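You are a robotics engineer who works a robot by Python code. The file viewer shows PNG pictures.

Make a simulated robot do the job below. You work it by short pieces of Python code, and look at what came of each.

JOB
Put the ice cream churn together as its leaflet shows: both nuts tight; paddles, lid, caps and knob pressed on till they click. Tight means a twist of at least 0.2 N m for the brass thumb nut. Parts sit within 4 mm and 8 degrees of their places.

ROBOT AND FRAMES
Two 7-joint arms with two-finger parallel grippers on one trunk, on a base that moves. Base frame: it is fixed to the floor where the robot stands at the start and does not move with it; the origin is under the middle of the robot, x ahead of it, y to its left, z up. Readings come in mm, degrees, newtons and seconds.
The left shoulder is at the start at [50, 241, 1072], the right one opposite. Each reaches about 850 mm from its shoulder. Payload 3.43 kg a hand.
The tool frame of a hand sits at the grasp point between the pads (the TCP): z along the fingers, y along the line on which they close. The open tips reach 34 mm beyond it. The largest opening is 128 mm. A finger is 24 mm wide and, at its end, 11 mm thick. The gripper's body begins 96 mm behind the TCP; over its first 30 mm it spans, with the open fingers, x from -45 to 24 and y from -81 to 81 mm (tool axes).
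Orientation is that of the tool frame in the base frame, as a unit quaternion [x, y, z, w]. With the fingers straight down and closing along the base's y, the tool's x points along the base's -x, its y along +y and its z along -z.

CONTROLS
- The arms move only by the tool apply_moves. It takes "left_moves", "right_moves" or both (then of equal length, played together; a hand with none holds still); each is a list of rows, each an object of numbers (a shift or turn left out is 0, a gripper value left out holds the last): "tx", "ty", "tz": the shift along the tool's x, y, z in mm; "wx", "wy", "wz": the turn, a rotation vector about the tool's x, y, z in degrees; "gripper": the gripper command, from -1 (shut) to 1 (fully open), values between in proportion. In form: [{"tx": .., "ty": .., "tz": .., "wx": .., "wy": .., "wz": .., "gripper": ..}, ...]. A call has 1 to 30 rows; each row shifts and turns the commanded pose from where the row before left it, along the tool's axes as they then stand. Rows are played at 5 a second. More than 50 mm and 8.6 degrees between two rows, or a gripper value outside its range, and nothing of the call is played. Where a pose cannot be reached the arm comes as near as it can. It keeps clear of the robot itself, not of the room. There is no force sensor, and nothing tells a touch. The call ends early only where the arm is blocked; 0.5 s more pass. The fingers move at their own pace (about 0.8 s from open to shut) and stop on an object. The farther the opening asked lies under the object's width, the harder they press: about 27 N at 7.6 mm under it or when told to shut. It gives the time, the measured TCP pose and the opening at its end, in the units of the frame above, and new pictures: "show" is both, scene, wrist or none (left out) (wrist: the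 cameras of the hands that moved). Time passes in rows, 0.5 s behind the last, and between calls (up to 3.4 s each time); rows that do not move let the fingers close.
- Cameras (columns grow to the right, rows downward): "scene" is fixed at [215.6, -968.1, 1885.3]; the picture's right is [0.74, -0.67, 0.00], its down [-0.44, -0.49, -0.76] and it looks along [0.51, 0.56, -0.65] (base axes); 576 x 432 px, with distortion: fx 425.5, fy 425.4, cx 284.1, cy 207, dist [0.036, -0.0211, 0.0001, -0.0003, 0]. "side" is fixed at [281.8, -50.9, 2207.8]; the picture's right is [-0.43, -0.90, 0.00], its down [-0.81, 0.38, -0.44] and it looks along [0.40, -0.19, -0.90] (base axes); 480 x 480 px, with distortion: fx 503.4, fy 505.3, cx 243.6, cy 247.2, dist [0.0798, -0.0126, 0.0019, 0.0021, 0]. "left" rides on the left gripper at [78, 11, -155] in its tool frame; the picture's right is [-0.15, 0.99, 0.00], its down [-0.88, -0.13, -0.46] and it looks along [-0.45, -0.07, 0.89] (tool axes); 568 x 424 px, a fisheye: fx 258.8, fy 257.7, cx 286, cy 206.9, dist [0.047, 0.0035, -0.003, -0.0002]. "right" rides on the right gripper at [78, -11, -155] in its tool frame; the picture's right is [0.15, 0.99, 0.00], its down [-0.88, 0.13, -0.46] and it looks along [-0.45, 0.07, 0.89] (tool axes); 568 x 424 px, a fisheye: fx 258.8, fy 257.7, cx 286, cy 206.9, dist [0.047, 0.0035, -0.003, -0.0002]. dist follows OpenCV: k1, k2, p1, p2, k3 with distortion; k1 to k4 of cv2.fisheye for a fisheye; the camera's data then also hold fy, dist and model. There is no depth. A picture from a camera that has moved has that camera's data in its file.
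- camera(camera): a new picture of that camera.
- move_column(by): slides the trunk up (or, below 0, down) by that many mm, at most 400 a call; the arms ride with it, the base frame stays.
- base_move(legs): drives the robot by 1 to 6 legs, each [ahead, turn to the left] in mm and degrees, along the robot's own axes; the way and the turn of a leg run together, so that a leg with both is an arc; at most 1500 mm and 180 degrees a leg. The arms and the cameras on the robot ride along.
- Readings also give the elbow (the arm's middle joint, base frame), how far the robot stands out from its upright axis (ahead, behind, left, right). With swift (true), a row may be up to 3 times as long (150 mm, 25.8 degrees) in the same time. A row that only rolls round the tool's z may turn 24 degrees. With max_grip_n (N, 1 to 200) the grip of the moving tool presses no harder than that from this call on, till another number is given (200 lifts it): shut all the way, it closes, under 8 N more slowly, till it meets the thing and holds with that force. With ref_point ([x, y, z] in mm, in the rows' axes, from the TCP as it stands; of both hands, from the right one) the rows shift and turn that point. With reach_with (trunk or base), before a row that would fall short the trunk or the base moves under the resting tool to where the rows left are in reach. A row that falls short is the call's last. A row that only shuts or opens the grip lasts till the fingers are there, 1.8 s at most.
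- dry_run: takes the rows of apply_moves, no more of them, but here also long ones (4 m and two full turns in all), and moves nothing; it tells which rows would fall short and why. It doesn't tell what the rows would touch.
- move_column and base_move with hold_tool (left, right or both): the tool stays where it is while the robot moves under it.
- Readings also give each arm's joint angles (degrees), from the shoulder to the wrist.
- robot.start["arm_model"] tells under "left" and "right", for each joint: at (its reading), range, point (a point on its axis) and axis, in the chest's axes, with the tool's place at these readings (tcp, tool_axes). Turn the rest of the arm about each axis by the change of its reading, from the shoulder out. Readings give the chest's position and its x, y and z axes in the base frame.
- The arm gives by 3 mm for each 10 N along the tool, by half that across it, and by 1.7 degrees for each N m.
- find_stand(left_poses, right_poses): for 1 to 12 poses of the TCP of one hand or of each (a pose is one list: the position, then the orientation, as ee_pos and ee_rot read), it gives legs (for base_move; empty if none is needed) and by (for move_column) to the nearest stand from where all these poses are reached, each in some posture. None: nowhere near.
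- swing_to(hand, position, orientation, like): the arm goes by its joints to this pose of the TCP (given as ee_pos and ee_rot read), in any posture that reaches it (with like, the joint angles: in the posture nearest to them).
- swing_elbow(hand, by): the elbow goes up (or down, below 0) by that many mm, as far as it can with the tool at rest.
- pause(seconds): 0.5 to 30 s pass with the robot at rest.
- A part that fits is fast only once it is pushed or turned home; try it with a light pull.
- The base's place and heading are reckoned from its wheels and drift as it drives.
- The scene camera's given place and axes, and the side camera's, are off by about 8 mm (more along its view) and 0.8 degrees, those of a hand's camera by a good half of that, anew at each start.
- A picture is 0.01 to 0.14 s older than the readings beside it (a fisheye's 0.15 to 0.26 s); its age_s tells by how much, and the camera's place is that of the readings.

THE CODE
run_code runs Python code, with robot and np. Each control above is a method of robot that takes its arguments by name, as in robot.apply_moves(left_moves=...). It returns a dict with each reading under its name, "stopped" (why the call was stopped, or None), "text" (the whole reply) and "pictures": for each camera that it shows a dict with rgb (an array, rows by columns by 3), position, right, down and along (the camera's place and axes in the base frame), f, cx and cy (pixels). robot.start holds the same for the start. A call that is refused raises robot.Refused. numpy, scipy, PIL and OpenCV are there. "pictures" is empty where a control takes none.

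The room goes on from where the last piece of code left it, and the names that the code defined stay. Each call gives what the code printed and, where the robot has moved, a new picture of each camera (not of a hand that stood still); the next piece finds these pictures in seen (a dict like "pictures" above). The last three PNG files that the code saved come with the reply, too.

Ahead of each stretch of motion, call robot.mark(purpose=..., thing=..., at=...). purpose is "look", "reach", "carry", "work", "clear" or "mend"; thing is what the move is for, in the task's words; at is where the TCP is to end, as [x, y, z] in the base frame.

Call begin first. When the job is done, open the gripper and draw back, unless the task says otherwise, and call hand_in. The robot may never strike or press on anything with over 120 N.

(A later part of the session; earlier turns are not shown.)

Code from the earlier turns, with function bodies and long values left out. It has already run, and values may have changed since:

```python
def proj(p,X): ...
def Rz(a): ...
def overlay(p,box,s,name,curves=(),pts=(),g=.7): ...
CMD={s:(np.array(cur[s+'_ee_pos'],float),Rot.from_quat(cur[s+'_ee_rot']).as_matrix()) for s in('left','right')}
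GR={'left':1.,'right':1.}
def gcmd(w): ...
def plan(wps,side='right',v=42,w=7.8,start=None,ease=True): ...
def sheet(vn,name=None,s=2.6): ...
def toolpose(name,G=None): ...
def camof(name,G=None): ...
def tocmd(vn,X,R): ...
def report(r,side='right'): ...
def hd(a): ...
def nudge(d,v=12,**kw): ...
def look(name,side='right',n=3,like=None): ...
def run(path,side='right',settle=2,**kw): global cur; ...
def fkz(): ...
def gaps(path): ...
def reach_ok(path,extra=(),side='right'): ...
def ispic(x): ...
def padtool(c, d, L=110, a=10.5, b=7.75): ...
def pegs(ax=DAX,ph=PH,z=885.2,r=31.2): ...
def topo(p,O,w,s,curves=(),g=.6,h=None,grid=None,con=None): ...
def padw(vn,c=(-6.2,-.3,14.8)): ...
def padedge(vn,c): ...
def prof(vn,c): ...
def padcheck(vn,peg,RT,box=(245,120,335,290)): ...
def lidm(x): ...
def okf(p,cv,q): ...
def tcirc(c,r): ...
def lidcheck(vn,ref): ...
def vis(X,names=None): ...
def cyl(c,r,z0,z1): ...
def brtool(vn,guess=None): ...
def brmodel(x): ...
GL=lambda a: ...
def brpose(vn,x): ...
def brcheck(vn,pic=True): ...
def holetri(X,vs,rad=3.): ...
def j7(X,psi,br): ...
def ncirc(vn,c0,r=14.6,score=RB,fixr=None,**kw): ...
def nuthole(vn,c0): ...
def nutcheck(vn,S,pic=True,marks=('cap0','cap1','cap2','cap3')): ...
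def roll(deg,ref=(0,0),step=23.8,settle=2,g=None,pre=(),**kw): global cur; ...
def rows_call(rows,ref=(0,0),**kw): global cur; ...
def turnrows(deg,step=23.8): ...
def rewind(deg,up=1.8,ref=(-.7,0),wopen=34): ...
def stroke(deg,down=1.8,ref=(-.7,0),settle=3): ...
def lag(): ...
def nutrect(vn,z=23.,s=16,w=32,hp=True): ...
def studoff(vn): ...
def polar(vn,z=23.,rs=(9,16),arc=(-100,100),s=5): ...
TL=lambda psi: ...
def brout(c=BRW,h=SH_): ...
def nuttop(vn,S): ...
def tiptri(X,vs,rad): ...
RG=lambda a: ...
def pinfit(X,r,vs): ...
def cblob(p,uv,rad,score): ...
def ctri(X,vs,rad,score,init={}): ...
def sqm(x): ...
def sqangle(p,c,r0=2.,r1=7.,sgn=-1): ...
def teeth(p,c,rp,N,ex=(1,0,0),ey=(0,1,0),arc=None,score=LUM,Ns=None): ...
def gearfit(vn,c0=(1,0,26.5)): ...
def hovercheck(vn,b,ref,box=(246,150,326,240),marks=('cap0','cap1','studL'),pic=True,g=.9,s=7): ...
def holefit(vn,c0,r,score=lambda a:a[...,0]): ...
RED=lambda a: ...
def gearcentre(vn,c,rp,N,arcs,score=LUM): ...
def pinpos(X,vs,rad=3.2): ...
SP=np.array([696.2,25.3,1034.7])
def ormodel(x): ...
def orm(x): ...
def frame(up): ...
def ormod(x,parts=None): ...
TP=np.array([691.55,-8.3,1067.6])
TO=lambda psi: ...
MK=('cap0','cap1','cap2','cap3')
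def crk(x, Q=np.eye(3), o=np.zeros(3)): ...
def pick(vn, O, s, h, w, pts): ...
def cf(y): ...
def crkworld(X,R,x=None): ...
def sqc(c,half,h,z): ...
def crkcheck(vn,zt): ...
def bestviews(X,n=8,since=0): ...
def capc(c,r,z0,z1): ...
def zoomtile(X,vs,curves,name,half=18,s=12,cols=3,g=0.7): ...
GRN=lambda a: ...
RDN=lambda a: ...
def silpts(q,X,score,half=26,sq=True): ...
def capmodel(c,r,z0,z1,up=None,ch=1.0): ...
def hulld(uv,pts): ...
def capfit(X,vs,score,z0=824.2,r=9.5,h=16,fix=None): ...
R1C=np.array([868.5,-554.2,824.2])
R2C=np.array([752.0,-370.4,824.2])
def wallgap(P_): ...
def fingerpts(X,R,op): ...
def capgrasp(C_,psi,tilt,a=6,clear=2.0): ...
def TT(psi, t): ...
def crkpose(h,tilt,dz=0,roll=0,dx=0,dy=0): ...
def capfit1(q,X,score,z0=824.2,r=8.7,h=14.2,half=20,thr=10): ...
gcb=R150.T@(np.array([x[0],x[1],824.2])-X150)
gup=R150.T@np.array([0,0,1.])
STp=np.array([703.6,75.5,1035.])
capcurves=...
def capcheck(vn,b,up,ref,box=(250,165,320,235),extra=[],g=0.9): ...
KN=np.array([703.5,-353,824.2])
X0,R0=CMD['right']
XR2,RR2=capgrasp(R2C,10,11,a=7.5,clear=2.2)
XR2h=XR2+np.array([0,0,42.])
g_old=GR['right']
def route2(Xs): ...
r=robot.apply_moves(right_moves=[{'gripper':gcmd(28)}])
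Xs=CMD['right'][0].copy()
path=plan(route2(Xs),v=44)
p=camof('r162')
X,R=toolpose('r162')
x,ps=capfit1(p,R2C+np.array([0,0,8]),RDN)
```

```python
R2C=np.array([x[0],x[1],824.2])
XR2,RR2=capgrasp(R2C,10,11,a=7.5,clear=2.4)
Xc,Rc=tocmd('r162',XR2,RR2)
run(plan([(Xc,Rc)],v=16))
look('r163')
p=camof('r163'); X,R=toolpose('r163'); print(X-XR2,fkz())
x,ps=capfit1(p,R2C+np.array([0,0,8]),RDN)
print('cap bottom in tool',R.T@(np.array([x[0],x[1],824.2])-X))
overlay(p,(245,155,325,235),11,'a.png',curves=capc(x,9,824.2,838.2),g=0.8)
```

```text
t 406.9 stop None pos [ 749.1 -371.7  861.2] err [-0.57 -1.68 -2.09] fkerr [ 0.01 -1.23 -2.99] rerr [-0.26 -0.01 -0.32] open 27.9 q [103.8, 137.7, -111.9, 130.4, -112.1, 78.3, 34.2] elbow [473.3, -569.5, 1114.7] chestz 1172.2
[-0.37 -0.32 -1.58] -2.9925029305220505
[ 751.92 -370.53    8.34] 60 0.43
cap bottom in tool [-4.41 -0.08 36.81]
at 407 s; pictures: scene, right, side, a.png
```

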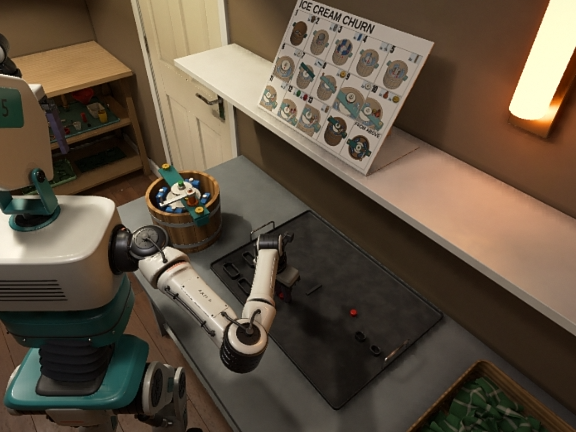

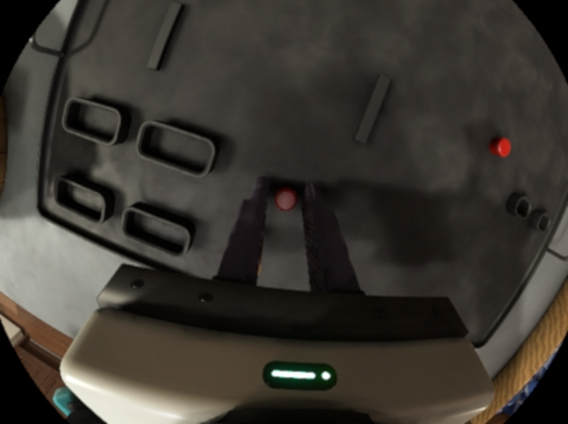

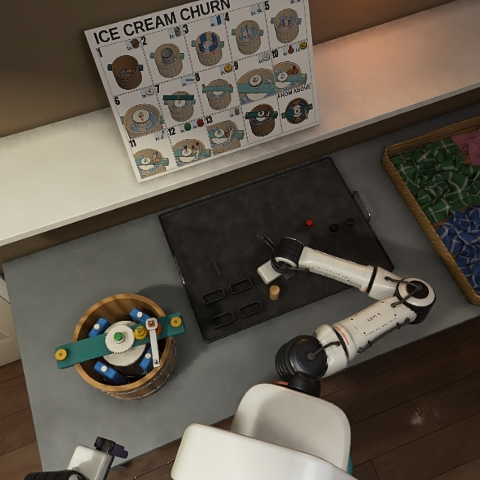

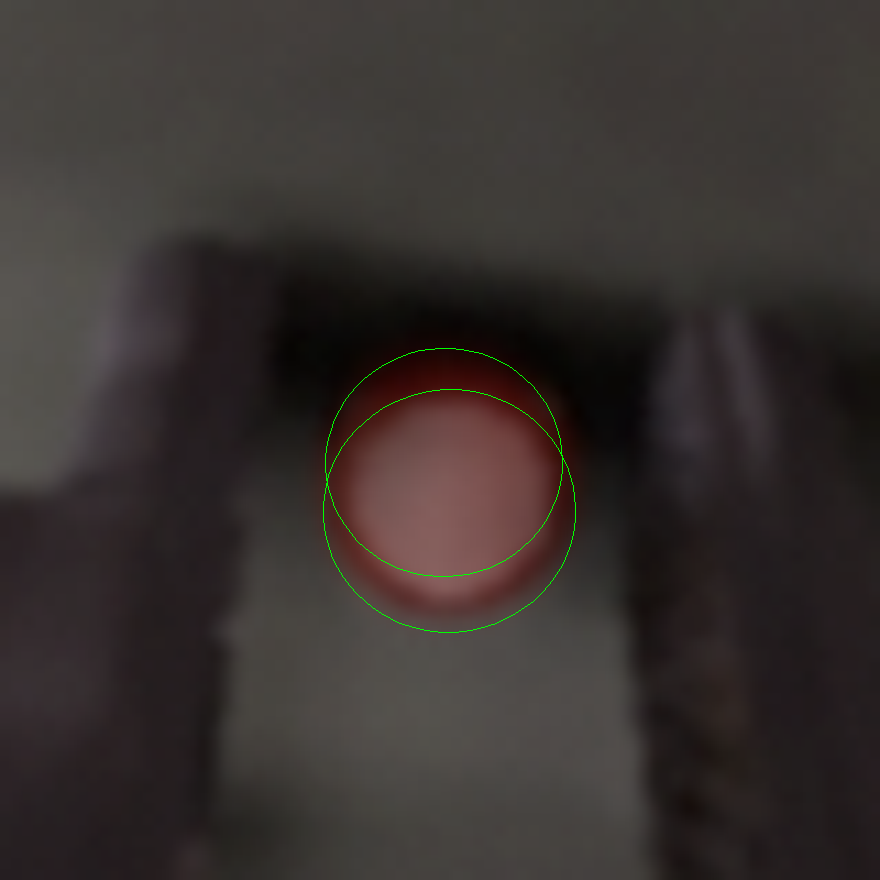

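```python
r=robot.apply_moves(right_moves=[{'gripper':-1}]); GR['right']=-1; report(r)
look('r164',n=5)
p=camof('r164'); X164,R164=toolpose('r164')
rb=R164.T@(np.array([x[0],x[1],824.2])-X164); rb[1]=0; rup=R164.T@np.array([0,0,1.])
print(rb)
overlay(p,(255,170,315,230),15,'a.png',curves=capcurves(X164,R164,rb,rup),g=0.8)
X0,R0=CMD['right']
dps=72
RRt=Rz(dps)@R164; Rcm=Rz(dps)@R0
Xe=SP+np.array([0,0,14.])+17*hd(82)-RRt@rb
wps=[(X0+np.array([2,0,30.]),R0),(np.array([775,-330,935.]),Rz(12)@R0),(np.array([795,-220,1015.]),Rz(35)@R0),(np.array([778,-80,1092.]),Rz(58)@R0),(np.array([735,20,1105.]),Rz(69)@R0),(Xe,Rcm)]
path=plan(wps,v=44)
print(len(path),Xe); gaps(path); ok=reach_ok(path,extra=[(Xe+np.array([0,-17,-35.]),Rcm)])
for X,R,g in path:
    print(np.round(X),'cap',np.round(X+R@rb),'wrist',np.round(X-236*R[:,2]),round(np.linalg.norm(X-236*R[:,2]-np.array([447,-268,1171]))),'d tall pin',round(np.linalg.norm((X+R@rb-TP)[:2])))
```

```text
t 407.7 stop None pos [ 749.4 -371.9  861.3] err [-0.27 -1.88 -1.99] fkerr [ 1.09 -1.33 -2.61] rerr [-0.06  0.47 -0.4 ] open 16.6 q [104.0, 137.7, -111.7, 129.9, -111.4, 78.3, 33.7] elbow [473.8, -568.7, 1115.4] chestz 1172.2
[-4.39  0.   36.73]
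14 [ 698.28   39.58 1085.6 ]
rows 14 shelf/wall gaps: hand 30 wrist 44
every row is in reach
[ 751. -370.  889.] cap [ 754. -369.  852.] wrist [ 707. -378. 1121.] 287 d tall pin 366
[ 764. -353.  918.] cap [ 767. -352.  881.] wrist [ 721. -366. 1150.] 292 d tall pin 352
[ 778. -321.  943.] cap [ 780. -320.  906.] wrist [ 737. -340. 1174.] 299 d tall pin 324
[ 786. -288.  969.] cap [ 789. -287.  932.] wrist [ 748. -312. 1200.] 306 d tall pin 295
[ 793. -254.  993.] cap [ 795. -252.  956.] wrist [ 758. -282. 1225.] 316 d tall pin 265
[ 795. -218. 1016.] cap [ 797. -216.  979.] wrist [ 764. -251. 1248.] 326 d tall pin 233
[ 793. -183. 1040.] cap [ 795. -181. 1003.] wrist [ 766. -218. 1271.] 338 d tall pin 201
[ 789. -147. 1063.] cap [ 791. -145. 1026.] wrist [ 766. -185. 1294.] 352 d tall pin 169
[ 784. -110. 1082.] cap [ 785. -108. 1045.] wrist [ 764. -150. 1314.] 367 d tall pin 136
[ 776.  -70. 1094.] cap [ 777.  -67. 1057.] wrist [ 760. -112. 1326.] 383 d tall pin 104
[ 763.  -30. 1100.] cap [ 764.  -27. 1064.] wrist [ 751.  -73. 1332.] 396 d tall pin 75
[ 744.    8. 1105.] cap [ 745.   11. 1068.] wrist [ 735.  -36. 1336.] 405 d tall pin 57
[ 714.   34. 1096.] cap [ 714.   36. 1059.] wrist [ 707.  -11. 1327.] 398 d tall pin 50
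[ 698.   40. 1086.] cap [ 699.   42. 1049.] wrist [ 693.   -5. 1317.] 388 d tall pin 51
at 408 s; pictures: scene, right, side, a.png
```

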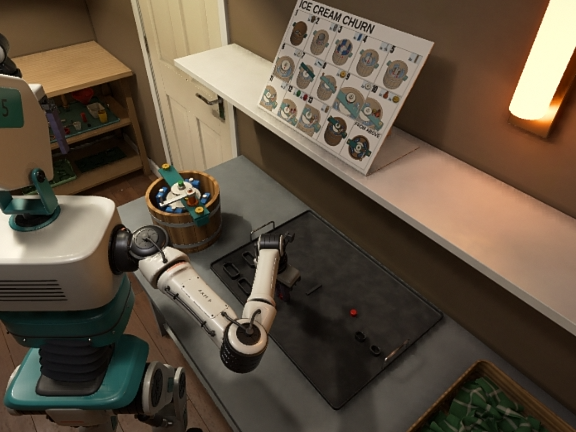

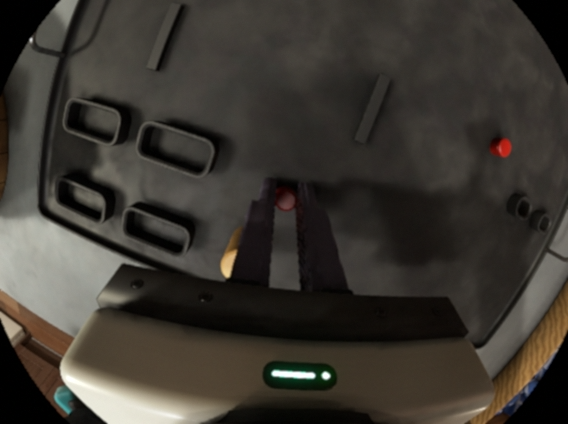

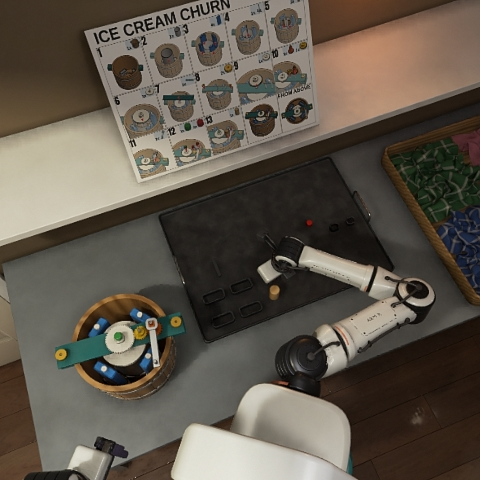

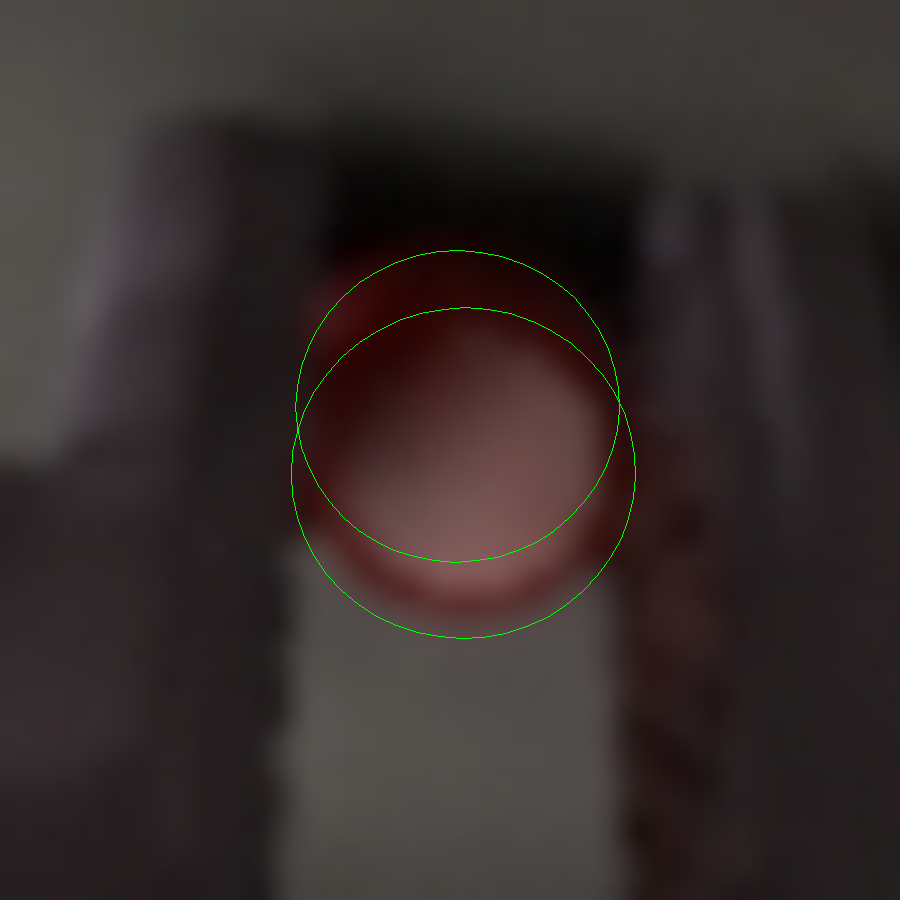

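```python
robot.mark(purpose='carry',thing='red cap',at=[float(v) for v in SP-RRt@rb])
run(path,settle=3)
d=hovercheck('r165',rb,SP,marks=MK,pic=False)
p=camof('r165'); X,R=toolpose('r165')
overlay(p,(250,165,325,240),12,'a.png',curves=capcurves(X,R,rb,rup)+[tcirc(SP,3.5),tcirc(np.array([SP[0],SP[1],1023]),3.5)],g=0.9)
sheet('r165','b.png')
```

```text
t 411.2 stop None pos [ 697.9   40.  1080.7] err [-0.38  0.42 -4.9 ] fkerr [-0.43 -0.05 -1.41] rerr [ 0.11  0.32 -0.2 ] open 16.6 q [108.5, 54.8, -85.6, 109.1, -77.0, 94.3, 22.6] elbow [750.6, -288.7, 1229.3] chestz 1167.7
r165 fkz -1.4 offset [ 1.29 16.9   9.78] rot err [ 0.12  0.31 -0.09] n [-0.4  -0.37 -1.48 -0.02  0.01  0.05]
at 411 s; pictures: scene, right, side, a.png, b.png
```

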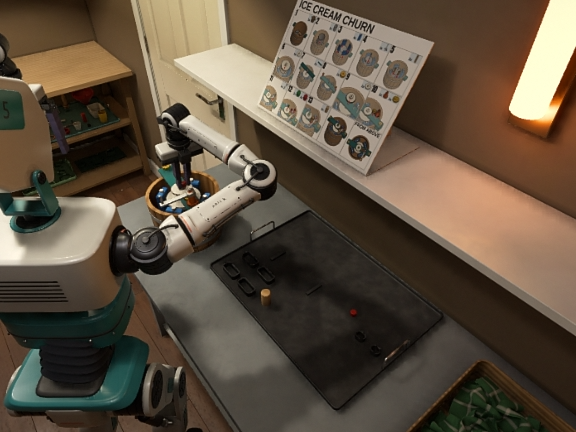

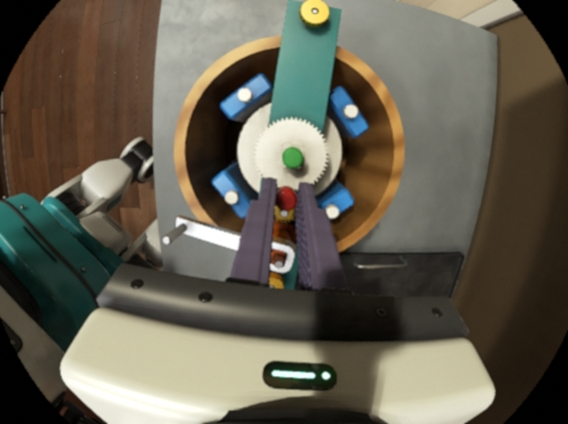

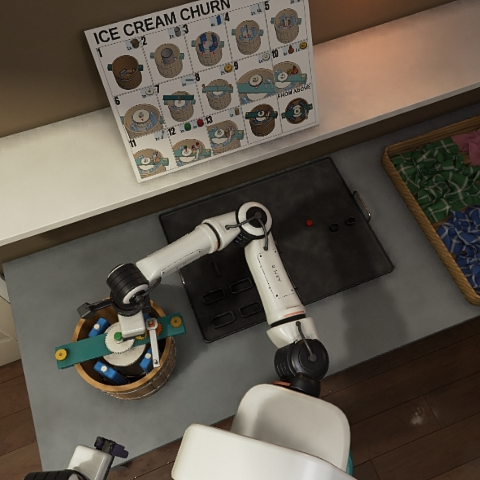

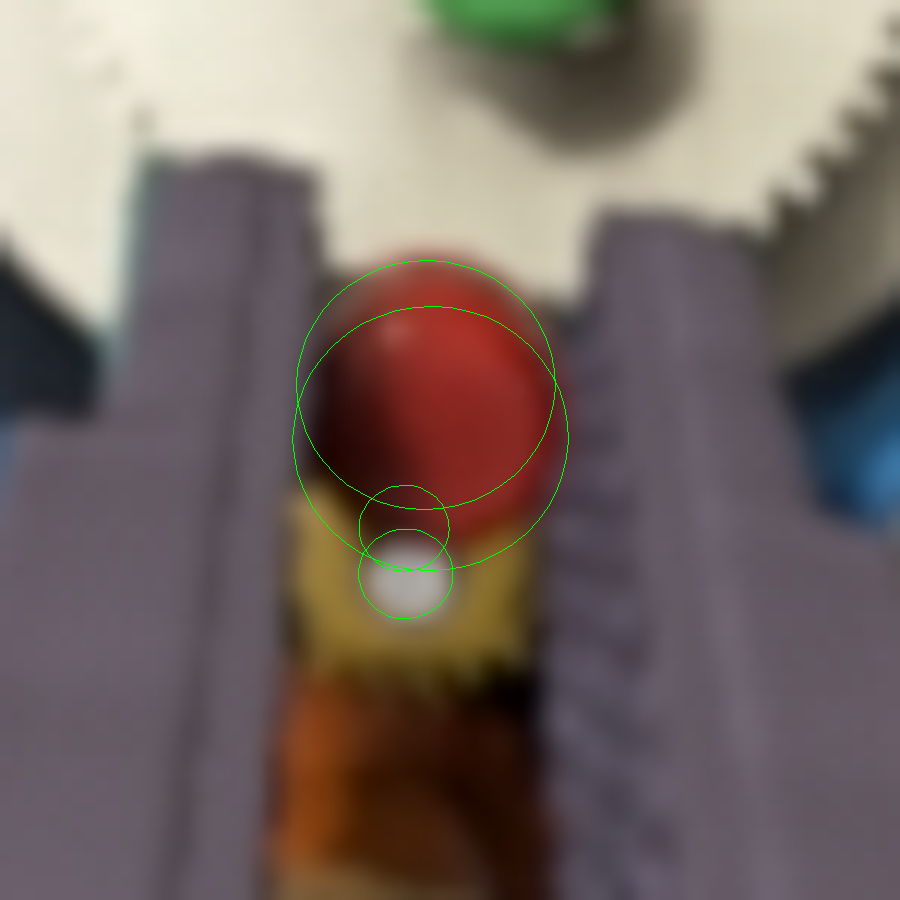

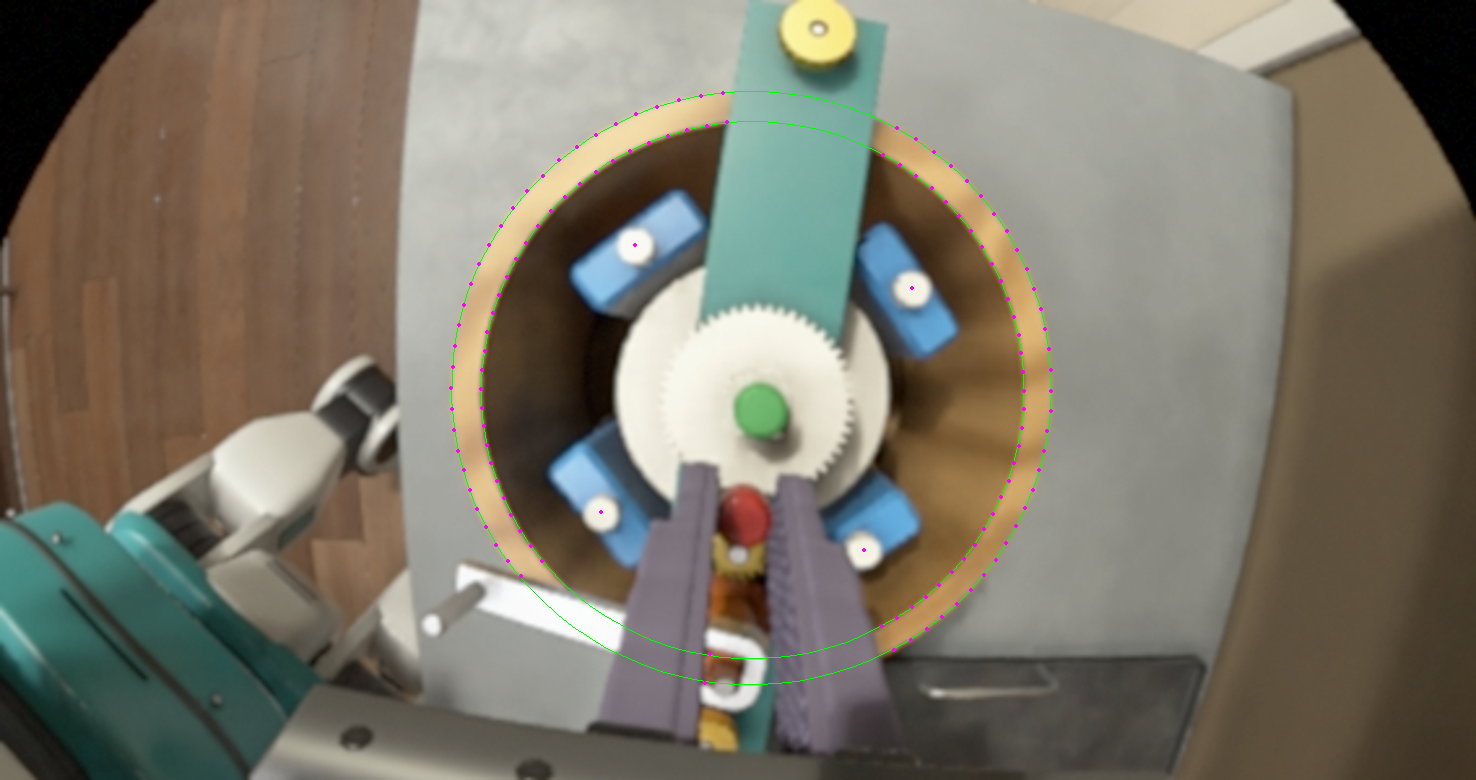

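```python
rb=rb+R164.T@(0.7*hd(10))
SP2=SP-0.3*hd(82)
Xt_=SP2+np.array([0,0,4.])-RRt@rb
Xc,Rc=tocmd('r165',Xt_,RRt)
X0,R0=CMD['right']; print(Xc-X0)
run(plan([(np.r_[Xc[:2]+1.5*hd(82)[:2],X0[2]-2.5],Rc),(Xc,Rc)],v=8))
d=capcheck('r166',rb,rup,SP2)
```

```text
[ -1.62 -17.71  -5.77]
t 412.5 stop None pos [ 697.    21.2 1078.2] err [ 0.35 -0.66 -1.63] fkerr [-0.05  0.1   0.65] rerr [ 0.19  0.14 -0.14] open 16.6 q [108.5, 57.8, -85.3, 112.5, -77.0, 94.8, 23.0] elbow [749.5, -305.7, 1226.7] chestz 1167.7
r166 fkz 0.6 offset [ 0.41 -0.24  6.09] rot err [ 0.11  0.21 -0.04] n [-0.76 -0.19 -1.27 -0.04 -0.    0.09]
up [-0.  0.  1.]
at 413 s; pictures: scene, right, side, a.png
```

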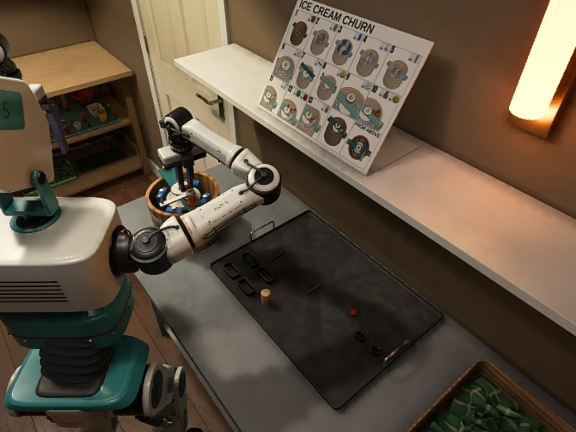

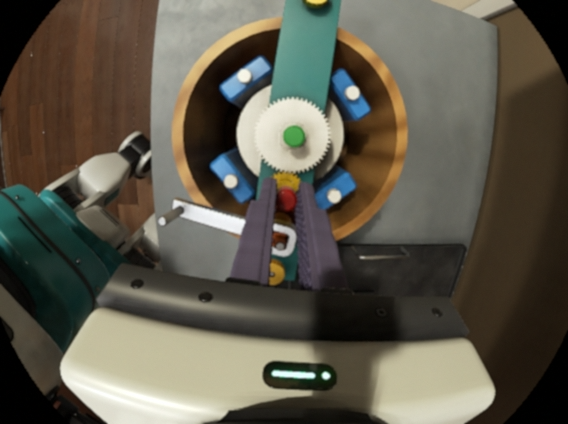

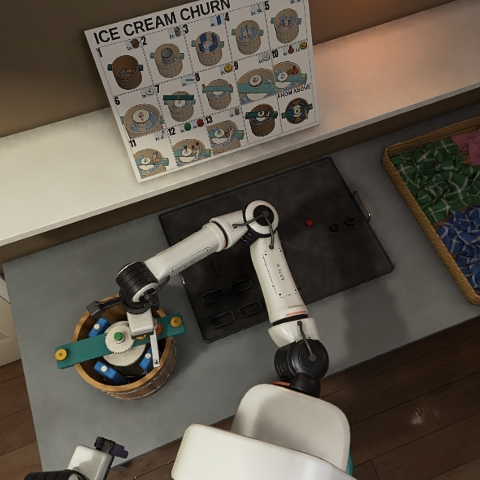

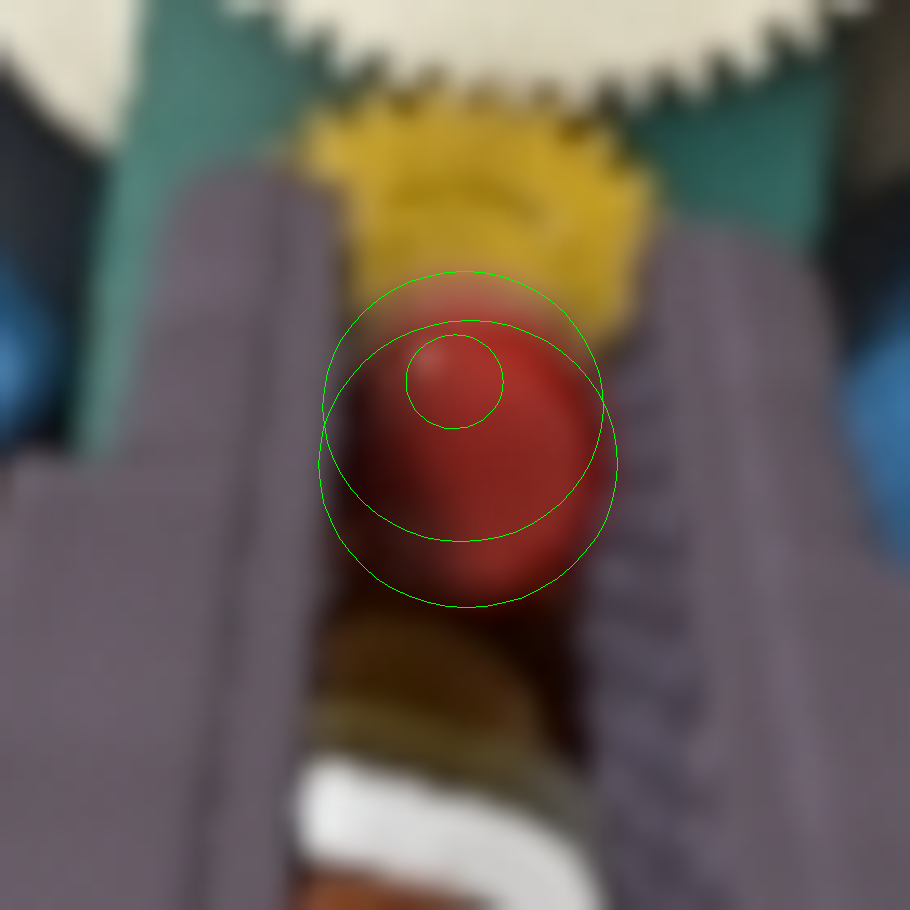

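```python
nudge([-0.25,0.1,-10.5],v=4)
d=capcheck('r167',rb,rup,SP2)
```

```text
t 413.7 stop None pos [ 697.    21.4 1067.5] err [ 0.6  -0.56 -1.83] fkerr [ 0.64  0.41 -4.11] rerr [-0.05  0.25 -0.2 ] open 16.6 q [107.3, 58.4, -86.6, 113.6, -78.4, 92.9, 23.1] elbow [753.3, -307.7, 1226.5] chestz 1172.7
r167 fkz -4.1 offset [ 0.04  0.05 -4.58] rot err [ 0.01  0.29 -0.04] n [-1.15 -0.3   0.65 -0.   -0.01  0.12]
up [-0.  0.  1.]
at 414 s; pictures: scene, right, side, a.png
```

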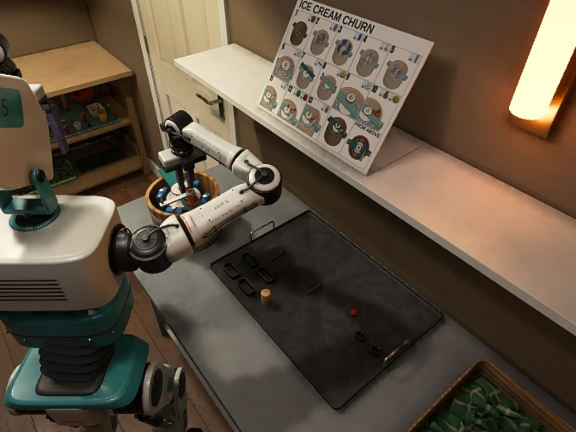

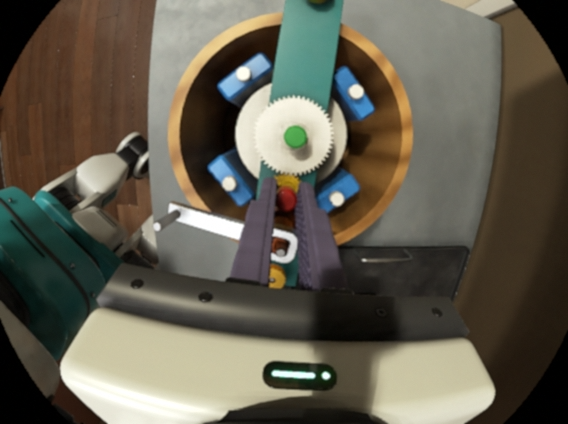

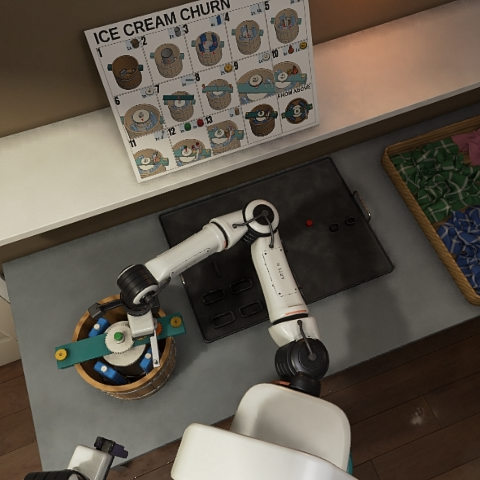

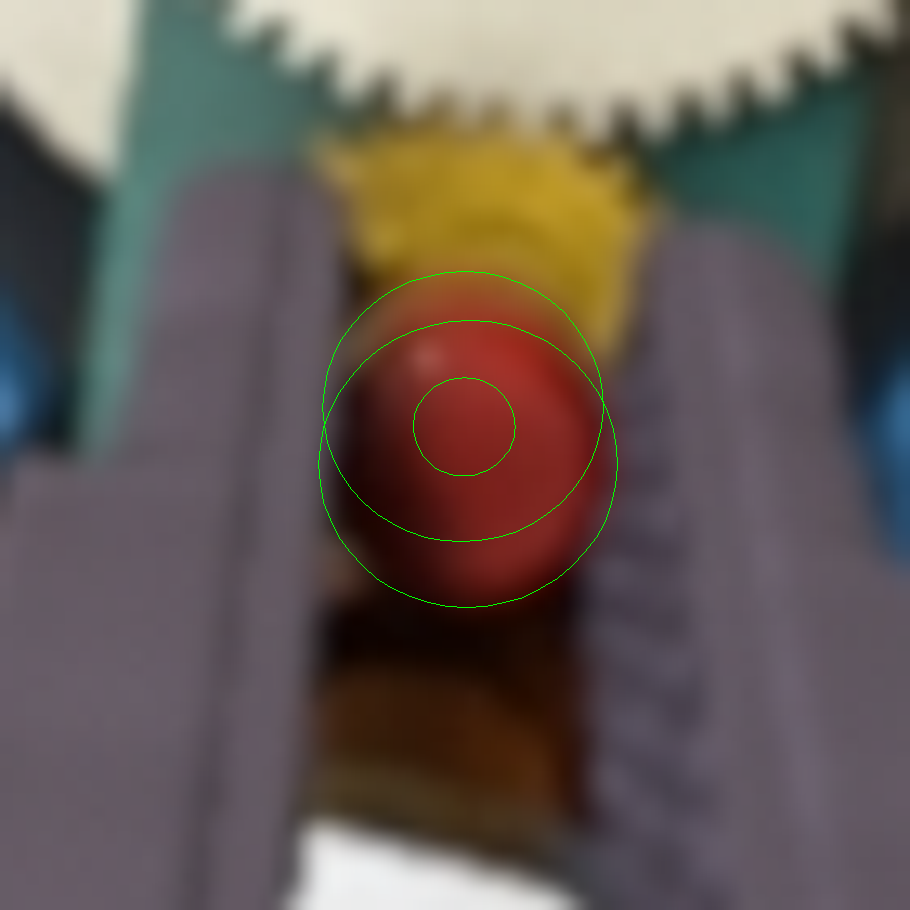

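```python
robot.mark(purpose='work',thing='red cap',at=[float(v) for v in CMD['right'][0]+np.array([0,0,-6.])])
nudge([0.1,0.6,-14],v=3.5)
d=capcheck('r168',rb,rup,SP2)
```

```text
t 415.1 stop None pos [ 696.4   21.4 1061.1] err [-0.1  -1.16  5.77] fkerr [ 1.09 -0.34  2.65] rerr [ 0.27  0.07 -0.3 ] open 16.6 q [106.4, 58.8, -86.8, 114.3, -79.4, 92.1, 23.3] elbow [750.3, -310.2, 1222.2] chestz 1173.4
r168 fkz 2.7 offset [  0.42  -0.17 -10.18] rot err [ 0.29 -0.02 -0.15] n [-0.87 -0.4   1.52 -0.02 -0.02  0.09]
up [-0.01 -0.    1.  ]
at 415 s; pictures: scene, right, side, a.png
```

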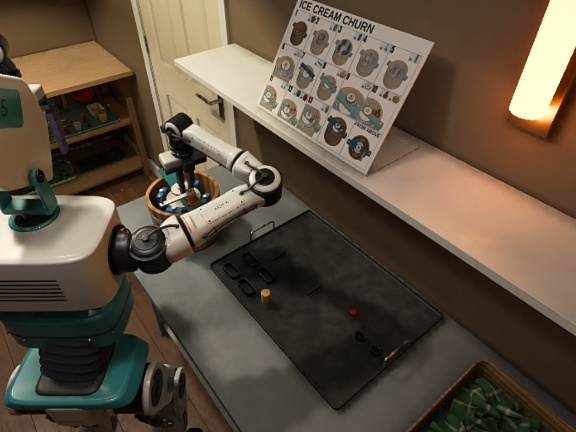

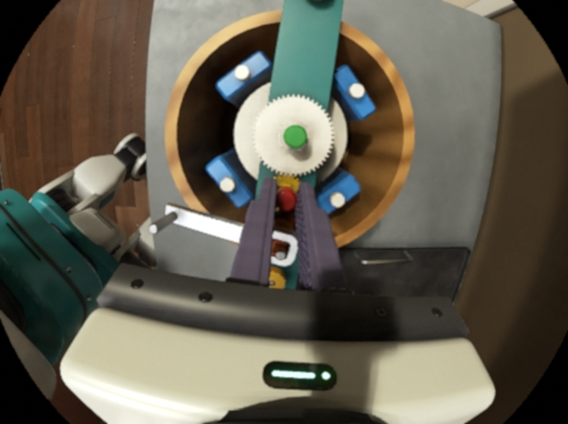

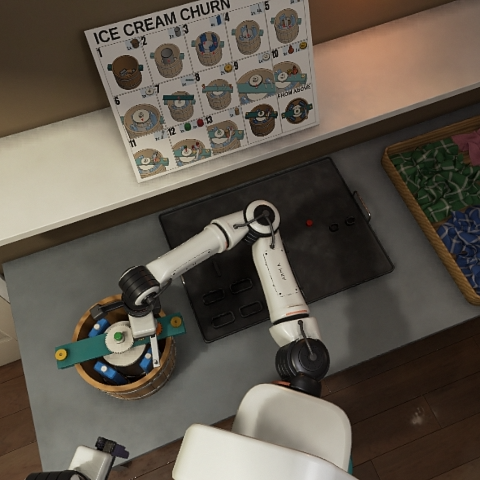

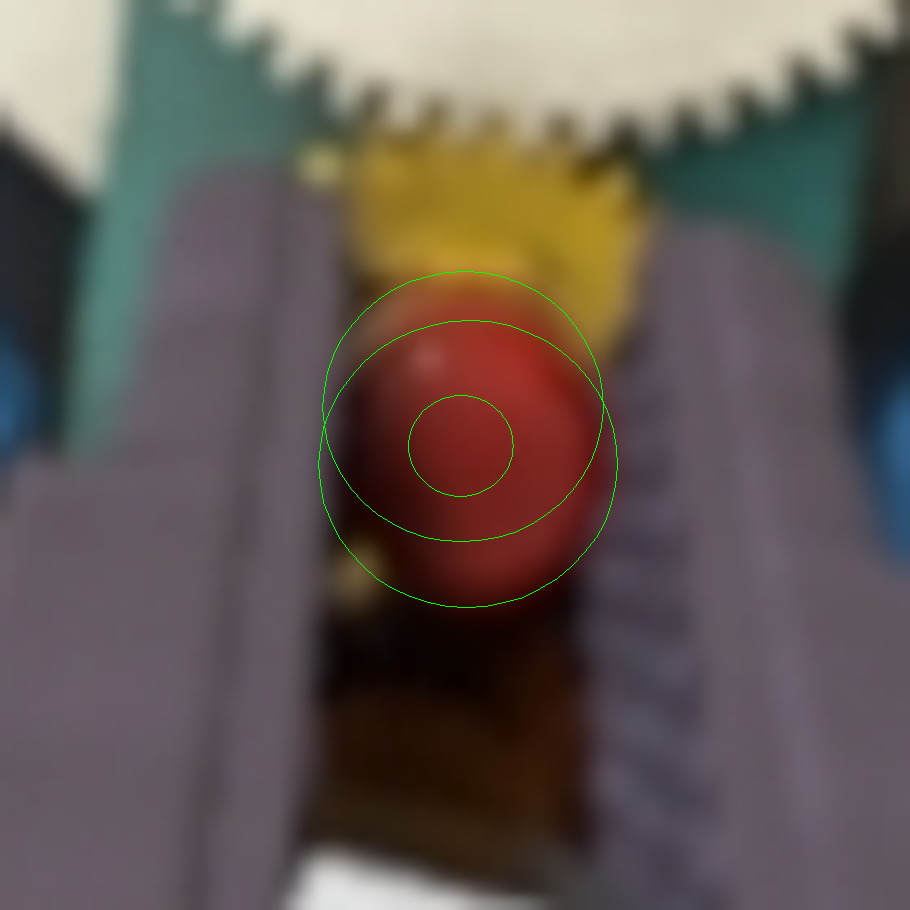

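```python
nudge([-0.1,-0.9,12],v=4.5)
d=capcheck('r169',rb,rup,SP2)
```

```text
t 416.2 stop None pos [ 696.5   21.6 1061.1] err [ 0.1  -0.06 -6.23] fkerr [-0.52 -0.04 -7.99] rerr [-0.05  0.08 -0.14] open 16.6 q [106.5, 58.7, -86.6, 114.4, -79.1, 92.4, 23.5] elbow [749.3, -307.1, 1224.0] chestz 1171.8
r169 fkz -8.0 offset [  0.23  -0.29 -10.27] rot err [ 0.05  0.08 -0.07] n [-0.14 -0.26  0.85 -0.   -0.05  0.1 ]
up [-0.  0.  1.]
at 416 s; pictures: scene, side, a.png
```

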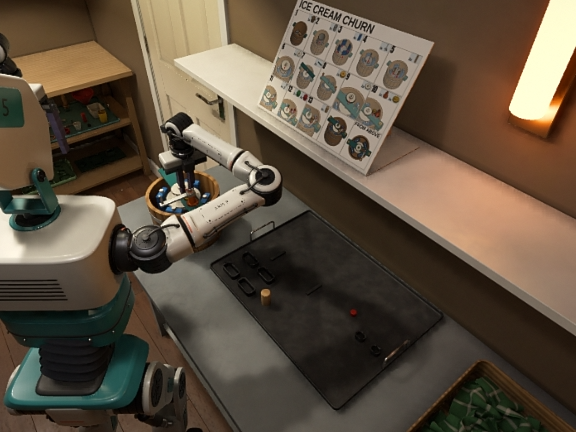

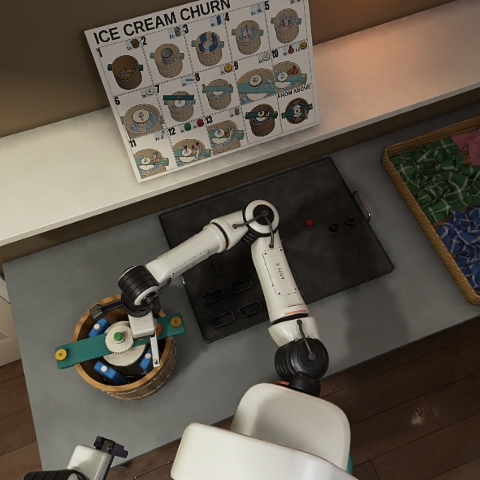

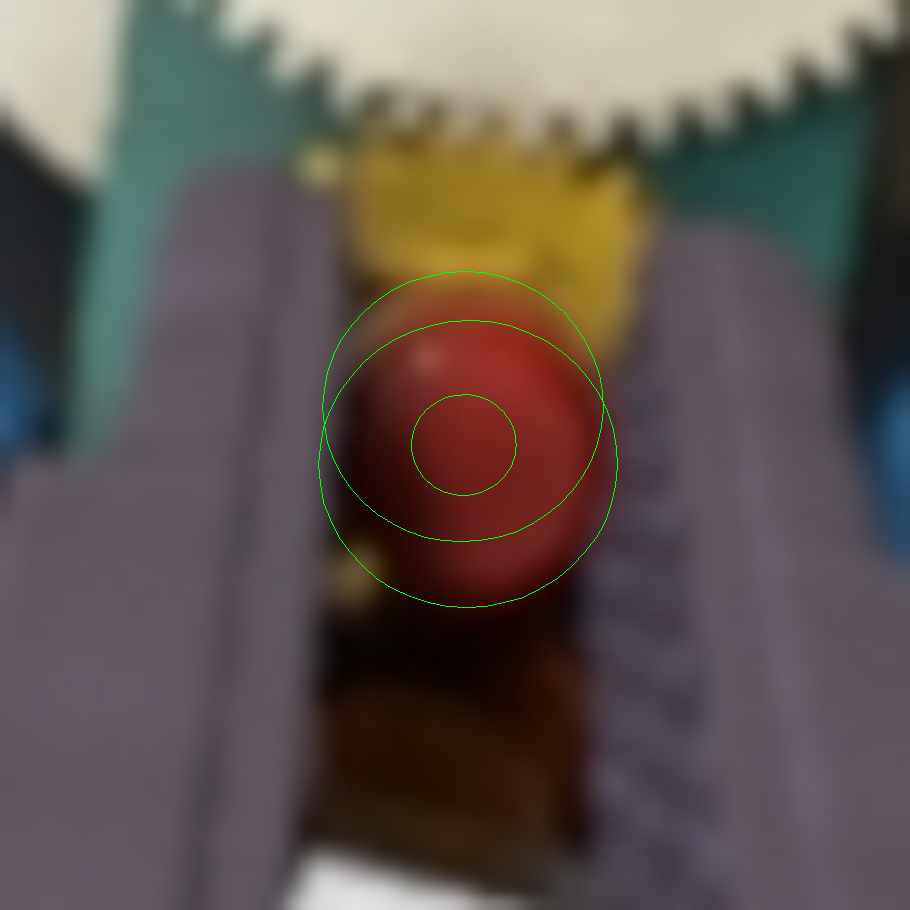

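```python
X0,R0=CMD['right']
Xs=X0+np.array([0,0.3,-4.0])
XR1,RR1=capgrasp(R1C,-14,11,a=8,clear=3.2)
XR1h=XR1+np.array([0,0,36.])
def route3(Xs):
    return [(Xs+np.array([2,2,30.]),R0,26),(np.array([728,15,1113.]),TT(74,11),27),(np.array([785,-80,1085.]),TT(55,11),28),(np.array([812,-220,1005.]),TT(30,11),28),(np.array([845,-400,935.]),TT(3,11),28),(XR1h,RR1,28)]
g_old=GR['right']; GR['right']=gcmd(26)
path=plan(route3(Xs),v=44,start=(Xs,R0))
GR['right']=g_old
print(len(path)); gaps(path); ok=reach_ok(path,extra=[(XR1,RR1)])
for X,R,g in path[:7]:
    fp=fingerpts(X,R,27)
    print(np.round(X),'low',round(fp[:,2].min()),'d tall pin',round(np.linalg.norm((X-TP)[:2])))
```

```text
18
rows 18 shelf/wall gaps: hand 19 wrist 44
every row is in reach
[ 698.   24. 1088.] low 1052 d tall pin 33
[ 722.   17. 1112.] low 1076 d tall pin 40
[ 749.   -5. 1109.] low 1073 d tall pin 57
[ 769.  -41. 1099.] low 1063 d tall pin 84
[ 784.  -78. 1086.] low 1050 d tall pin 116
[ 794. -114. 1068.] low 1032 d tall pin 147
[ 800. -150. 1047.] low 1011 d tall pin 178
at 416 s; pictures: scene, side
```

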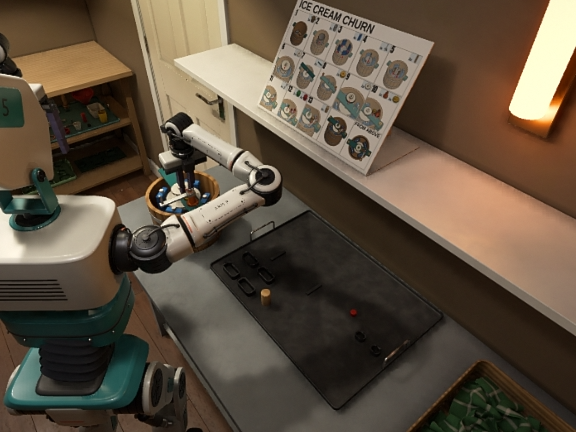

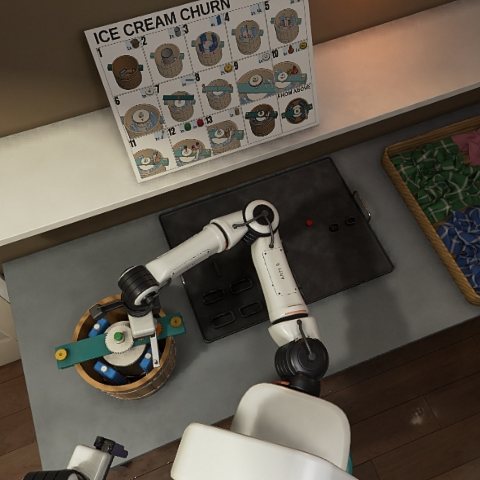

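```python
robot.mark(purpose='clear',thing='red cap',at=[float(v) for v in path[1][0]])
nudge(Xs-X0,v=5,settle=0)
r=robot.apply_moves(right_moves=[{'gripper':gcmd(26)}]); GR['right']=gcmd(26); report(r)
run(path[:2],settle=1)
hovercheck('r170',rb,SP2,marks=MK,pic=False)
p=camof('r170')
u=np.ravel(proj(p,SP2)).astype(int)
overlay(p,(u[0]-60,u[1]-60,u[0]+60,u[1]+60),7.5,'b.png',curves=capc(SP2,9,1024.4,1038.4)+capc(STp,9,1024.4,1038.4),g=0.9)
robot.mark(purpose='reach',thing='red cap',at=[float(v) for v in XR1])
run(path[2:],settle=3)
look('r171')
p=camof('r171'); X,R=toolpose('r171'); print(X-XR1h,fkz())
x,ps=capfit1(p,R1C+np.array([0,0,8]),RDN)
overlay(p,(230,130,350,250),7.5,'a.png',curves=capc(x,9,824.2,838.2),g=0.8)
```

```text
t 416.7 stop None pos [ 696.6   21.5 1061.1] err [ 0.2  -0.46 -2.23] fkerr [ 0.38 -0.12 -4.5 ] rerr [ 0.03  0.16 -0.14] open 16.6 q [106.3, 58.8, -86.5, 114.3, -79.2, 92.3, 23.2] elbow [750.8, -307.7, 1222.7] chestz 1174.3
t 417.5 stop None pos [ 696.3   21.8 1060.6] err [-0.1  -0.16 -2.73] fkerr [ 0.28 -0.51 -5.14] rerr [ 0.13  0.39 -0.11] open 25.6 q [106.3, 58.9, -86.6, 114.4, -79.2, 92.2, 23.3] elbow [750.8, -307.7, 1222.7] chestz 1174.1
t 418.7 stop None pos [ 722.3   16.5 1110.3] err [-0.08 -0.9  -1.74] fkerr [-0.2  -1.02 -3.5 ] rerr [-0.01  0.4  -0.28] open 26.8 q [110.7, 57.8, -83.9, 107.1, -76.3, 99.0, 24.9] elbow [747.4, -306.5, 1238.1] chestz 1174.1
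r170 fkz -3.5 offset [25.99 -5.69 39.16] rot err [ 0.06  0.37 -0.15] n [-0.44 -0.11  1.17  0.06 -0.01  0.11]
t 422.6 stop None pos [ 861.6 -555.2  895.6] err [-4.18 -1.68 -3.96] fkerr [-3.54 -1.32 -3.58] rerr [ 0.11  0.23 -0.07] open 26.8 q [104.6, 129.4, -99.3, 88.0, -103.2, 81.7, 21.6] elbow [518.2, -565.0, 1119.7] chestz 1170.1
[-4.06 -1.   -3.67] -3.5763084886732486
[ 867.06 -553.55    8.56] 60 0.37
at 423 s; pictures: scene, right, side, b.png, a.png
```

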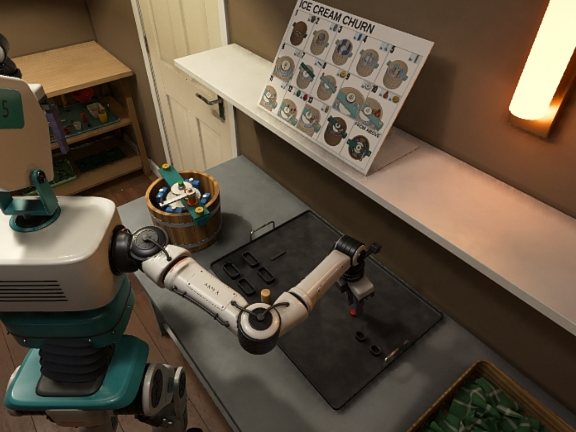

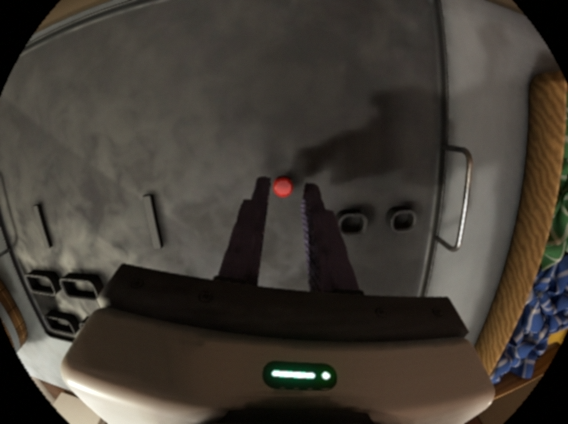

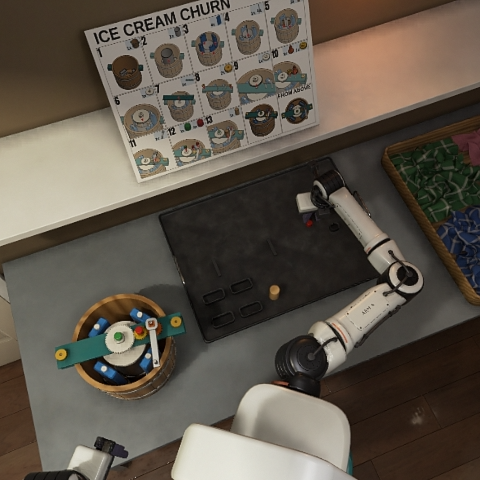

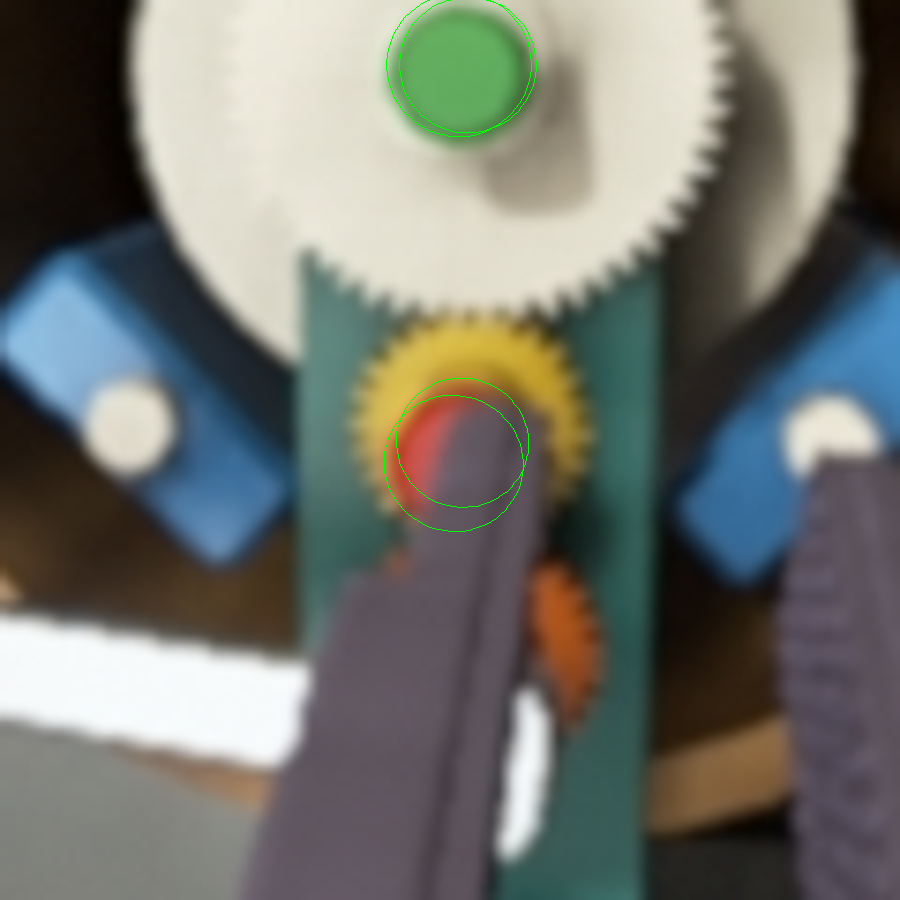

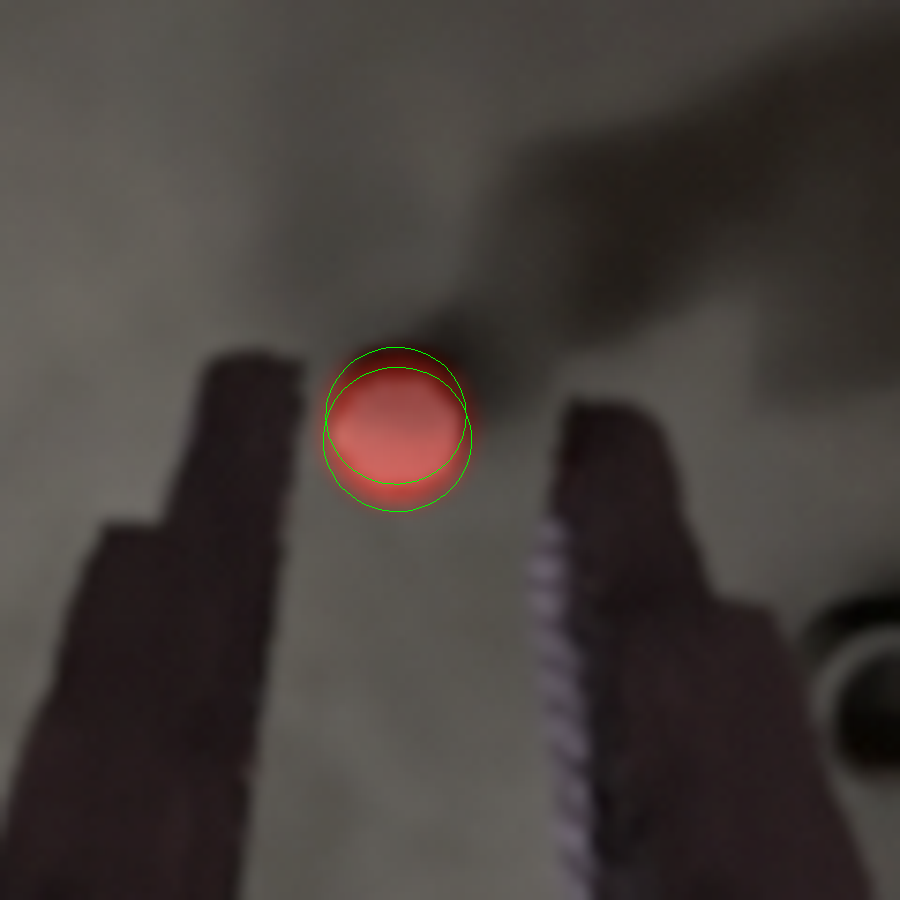

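```python
R1C=np.array([x[0],x[1],824.2])
XR1,RR1=capgrasp(R1C,-14,11,a=8,clear=3.2)
Xc,Rc=tocmd('r171',XR1,RR1)
Xc=XR1+(Xc-XR1)*np.array([0.6,0.8,0.9])
run(plan([(Xc,Rc)],v=14))
look('r172')
p=camof('r172'); X,R=toolpose('r172'); print(X-XR1,fkz())
x,ps=capfit1(p,R1C+np.array([0,0,8]),RDN)
print('cap bottom in tool',R.T@(np.array([x[0],x[1],824.2])-X))
overlay(p,(245,155,325,235),11,'a.png',curves=capc(x,9,824.2,838.2),g=0.8)
```

```text
t 424.2 stop None pos [ 866.3 -552.4  864. ] err [-0.47 -0.33 -2.86] fkerr [-0.26 -0.16 -1.32] rerr [-0.13 -0.03  0.16] open 26.8 q [105.6, 128.8, -105.1, 86.9, -104.0, 76.4, 22.4] elbow [521.4, -561.9, 1116.2] chestz 1170.1
[1.7  0.75 1.74] -1.317476907639616
[ 867.35 -553.54    8.39] 60 0.41
cap bottom in tool [-6.42  0.93 40.63]
at 424 s; pictures: scene, right, side, a.png
```

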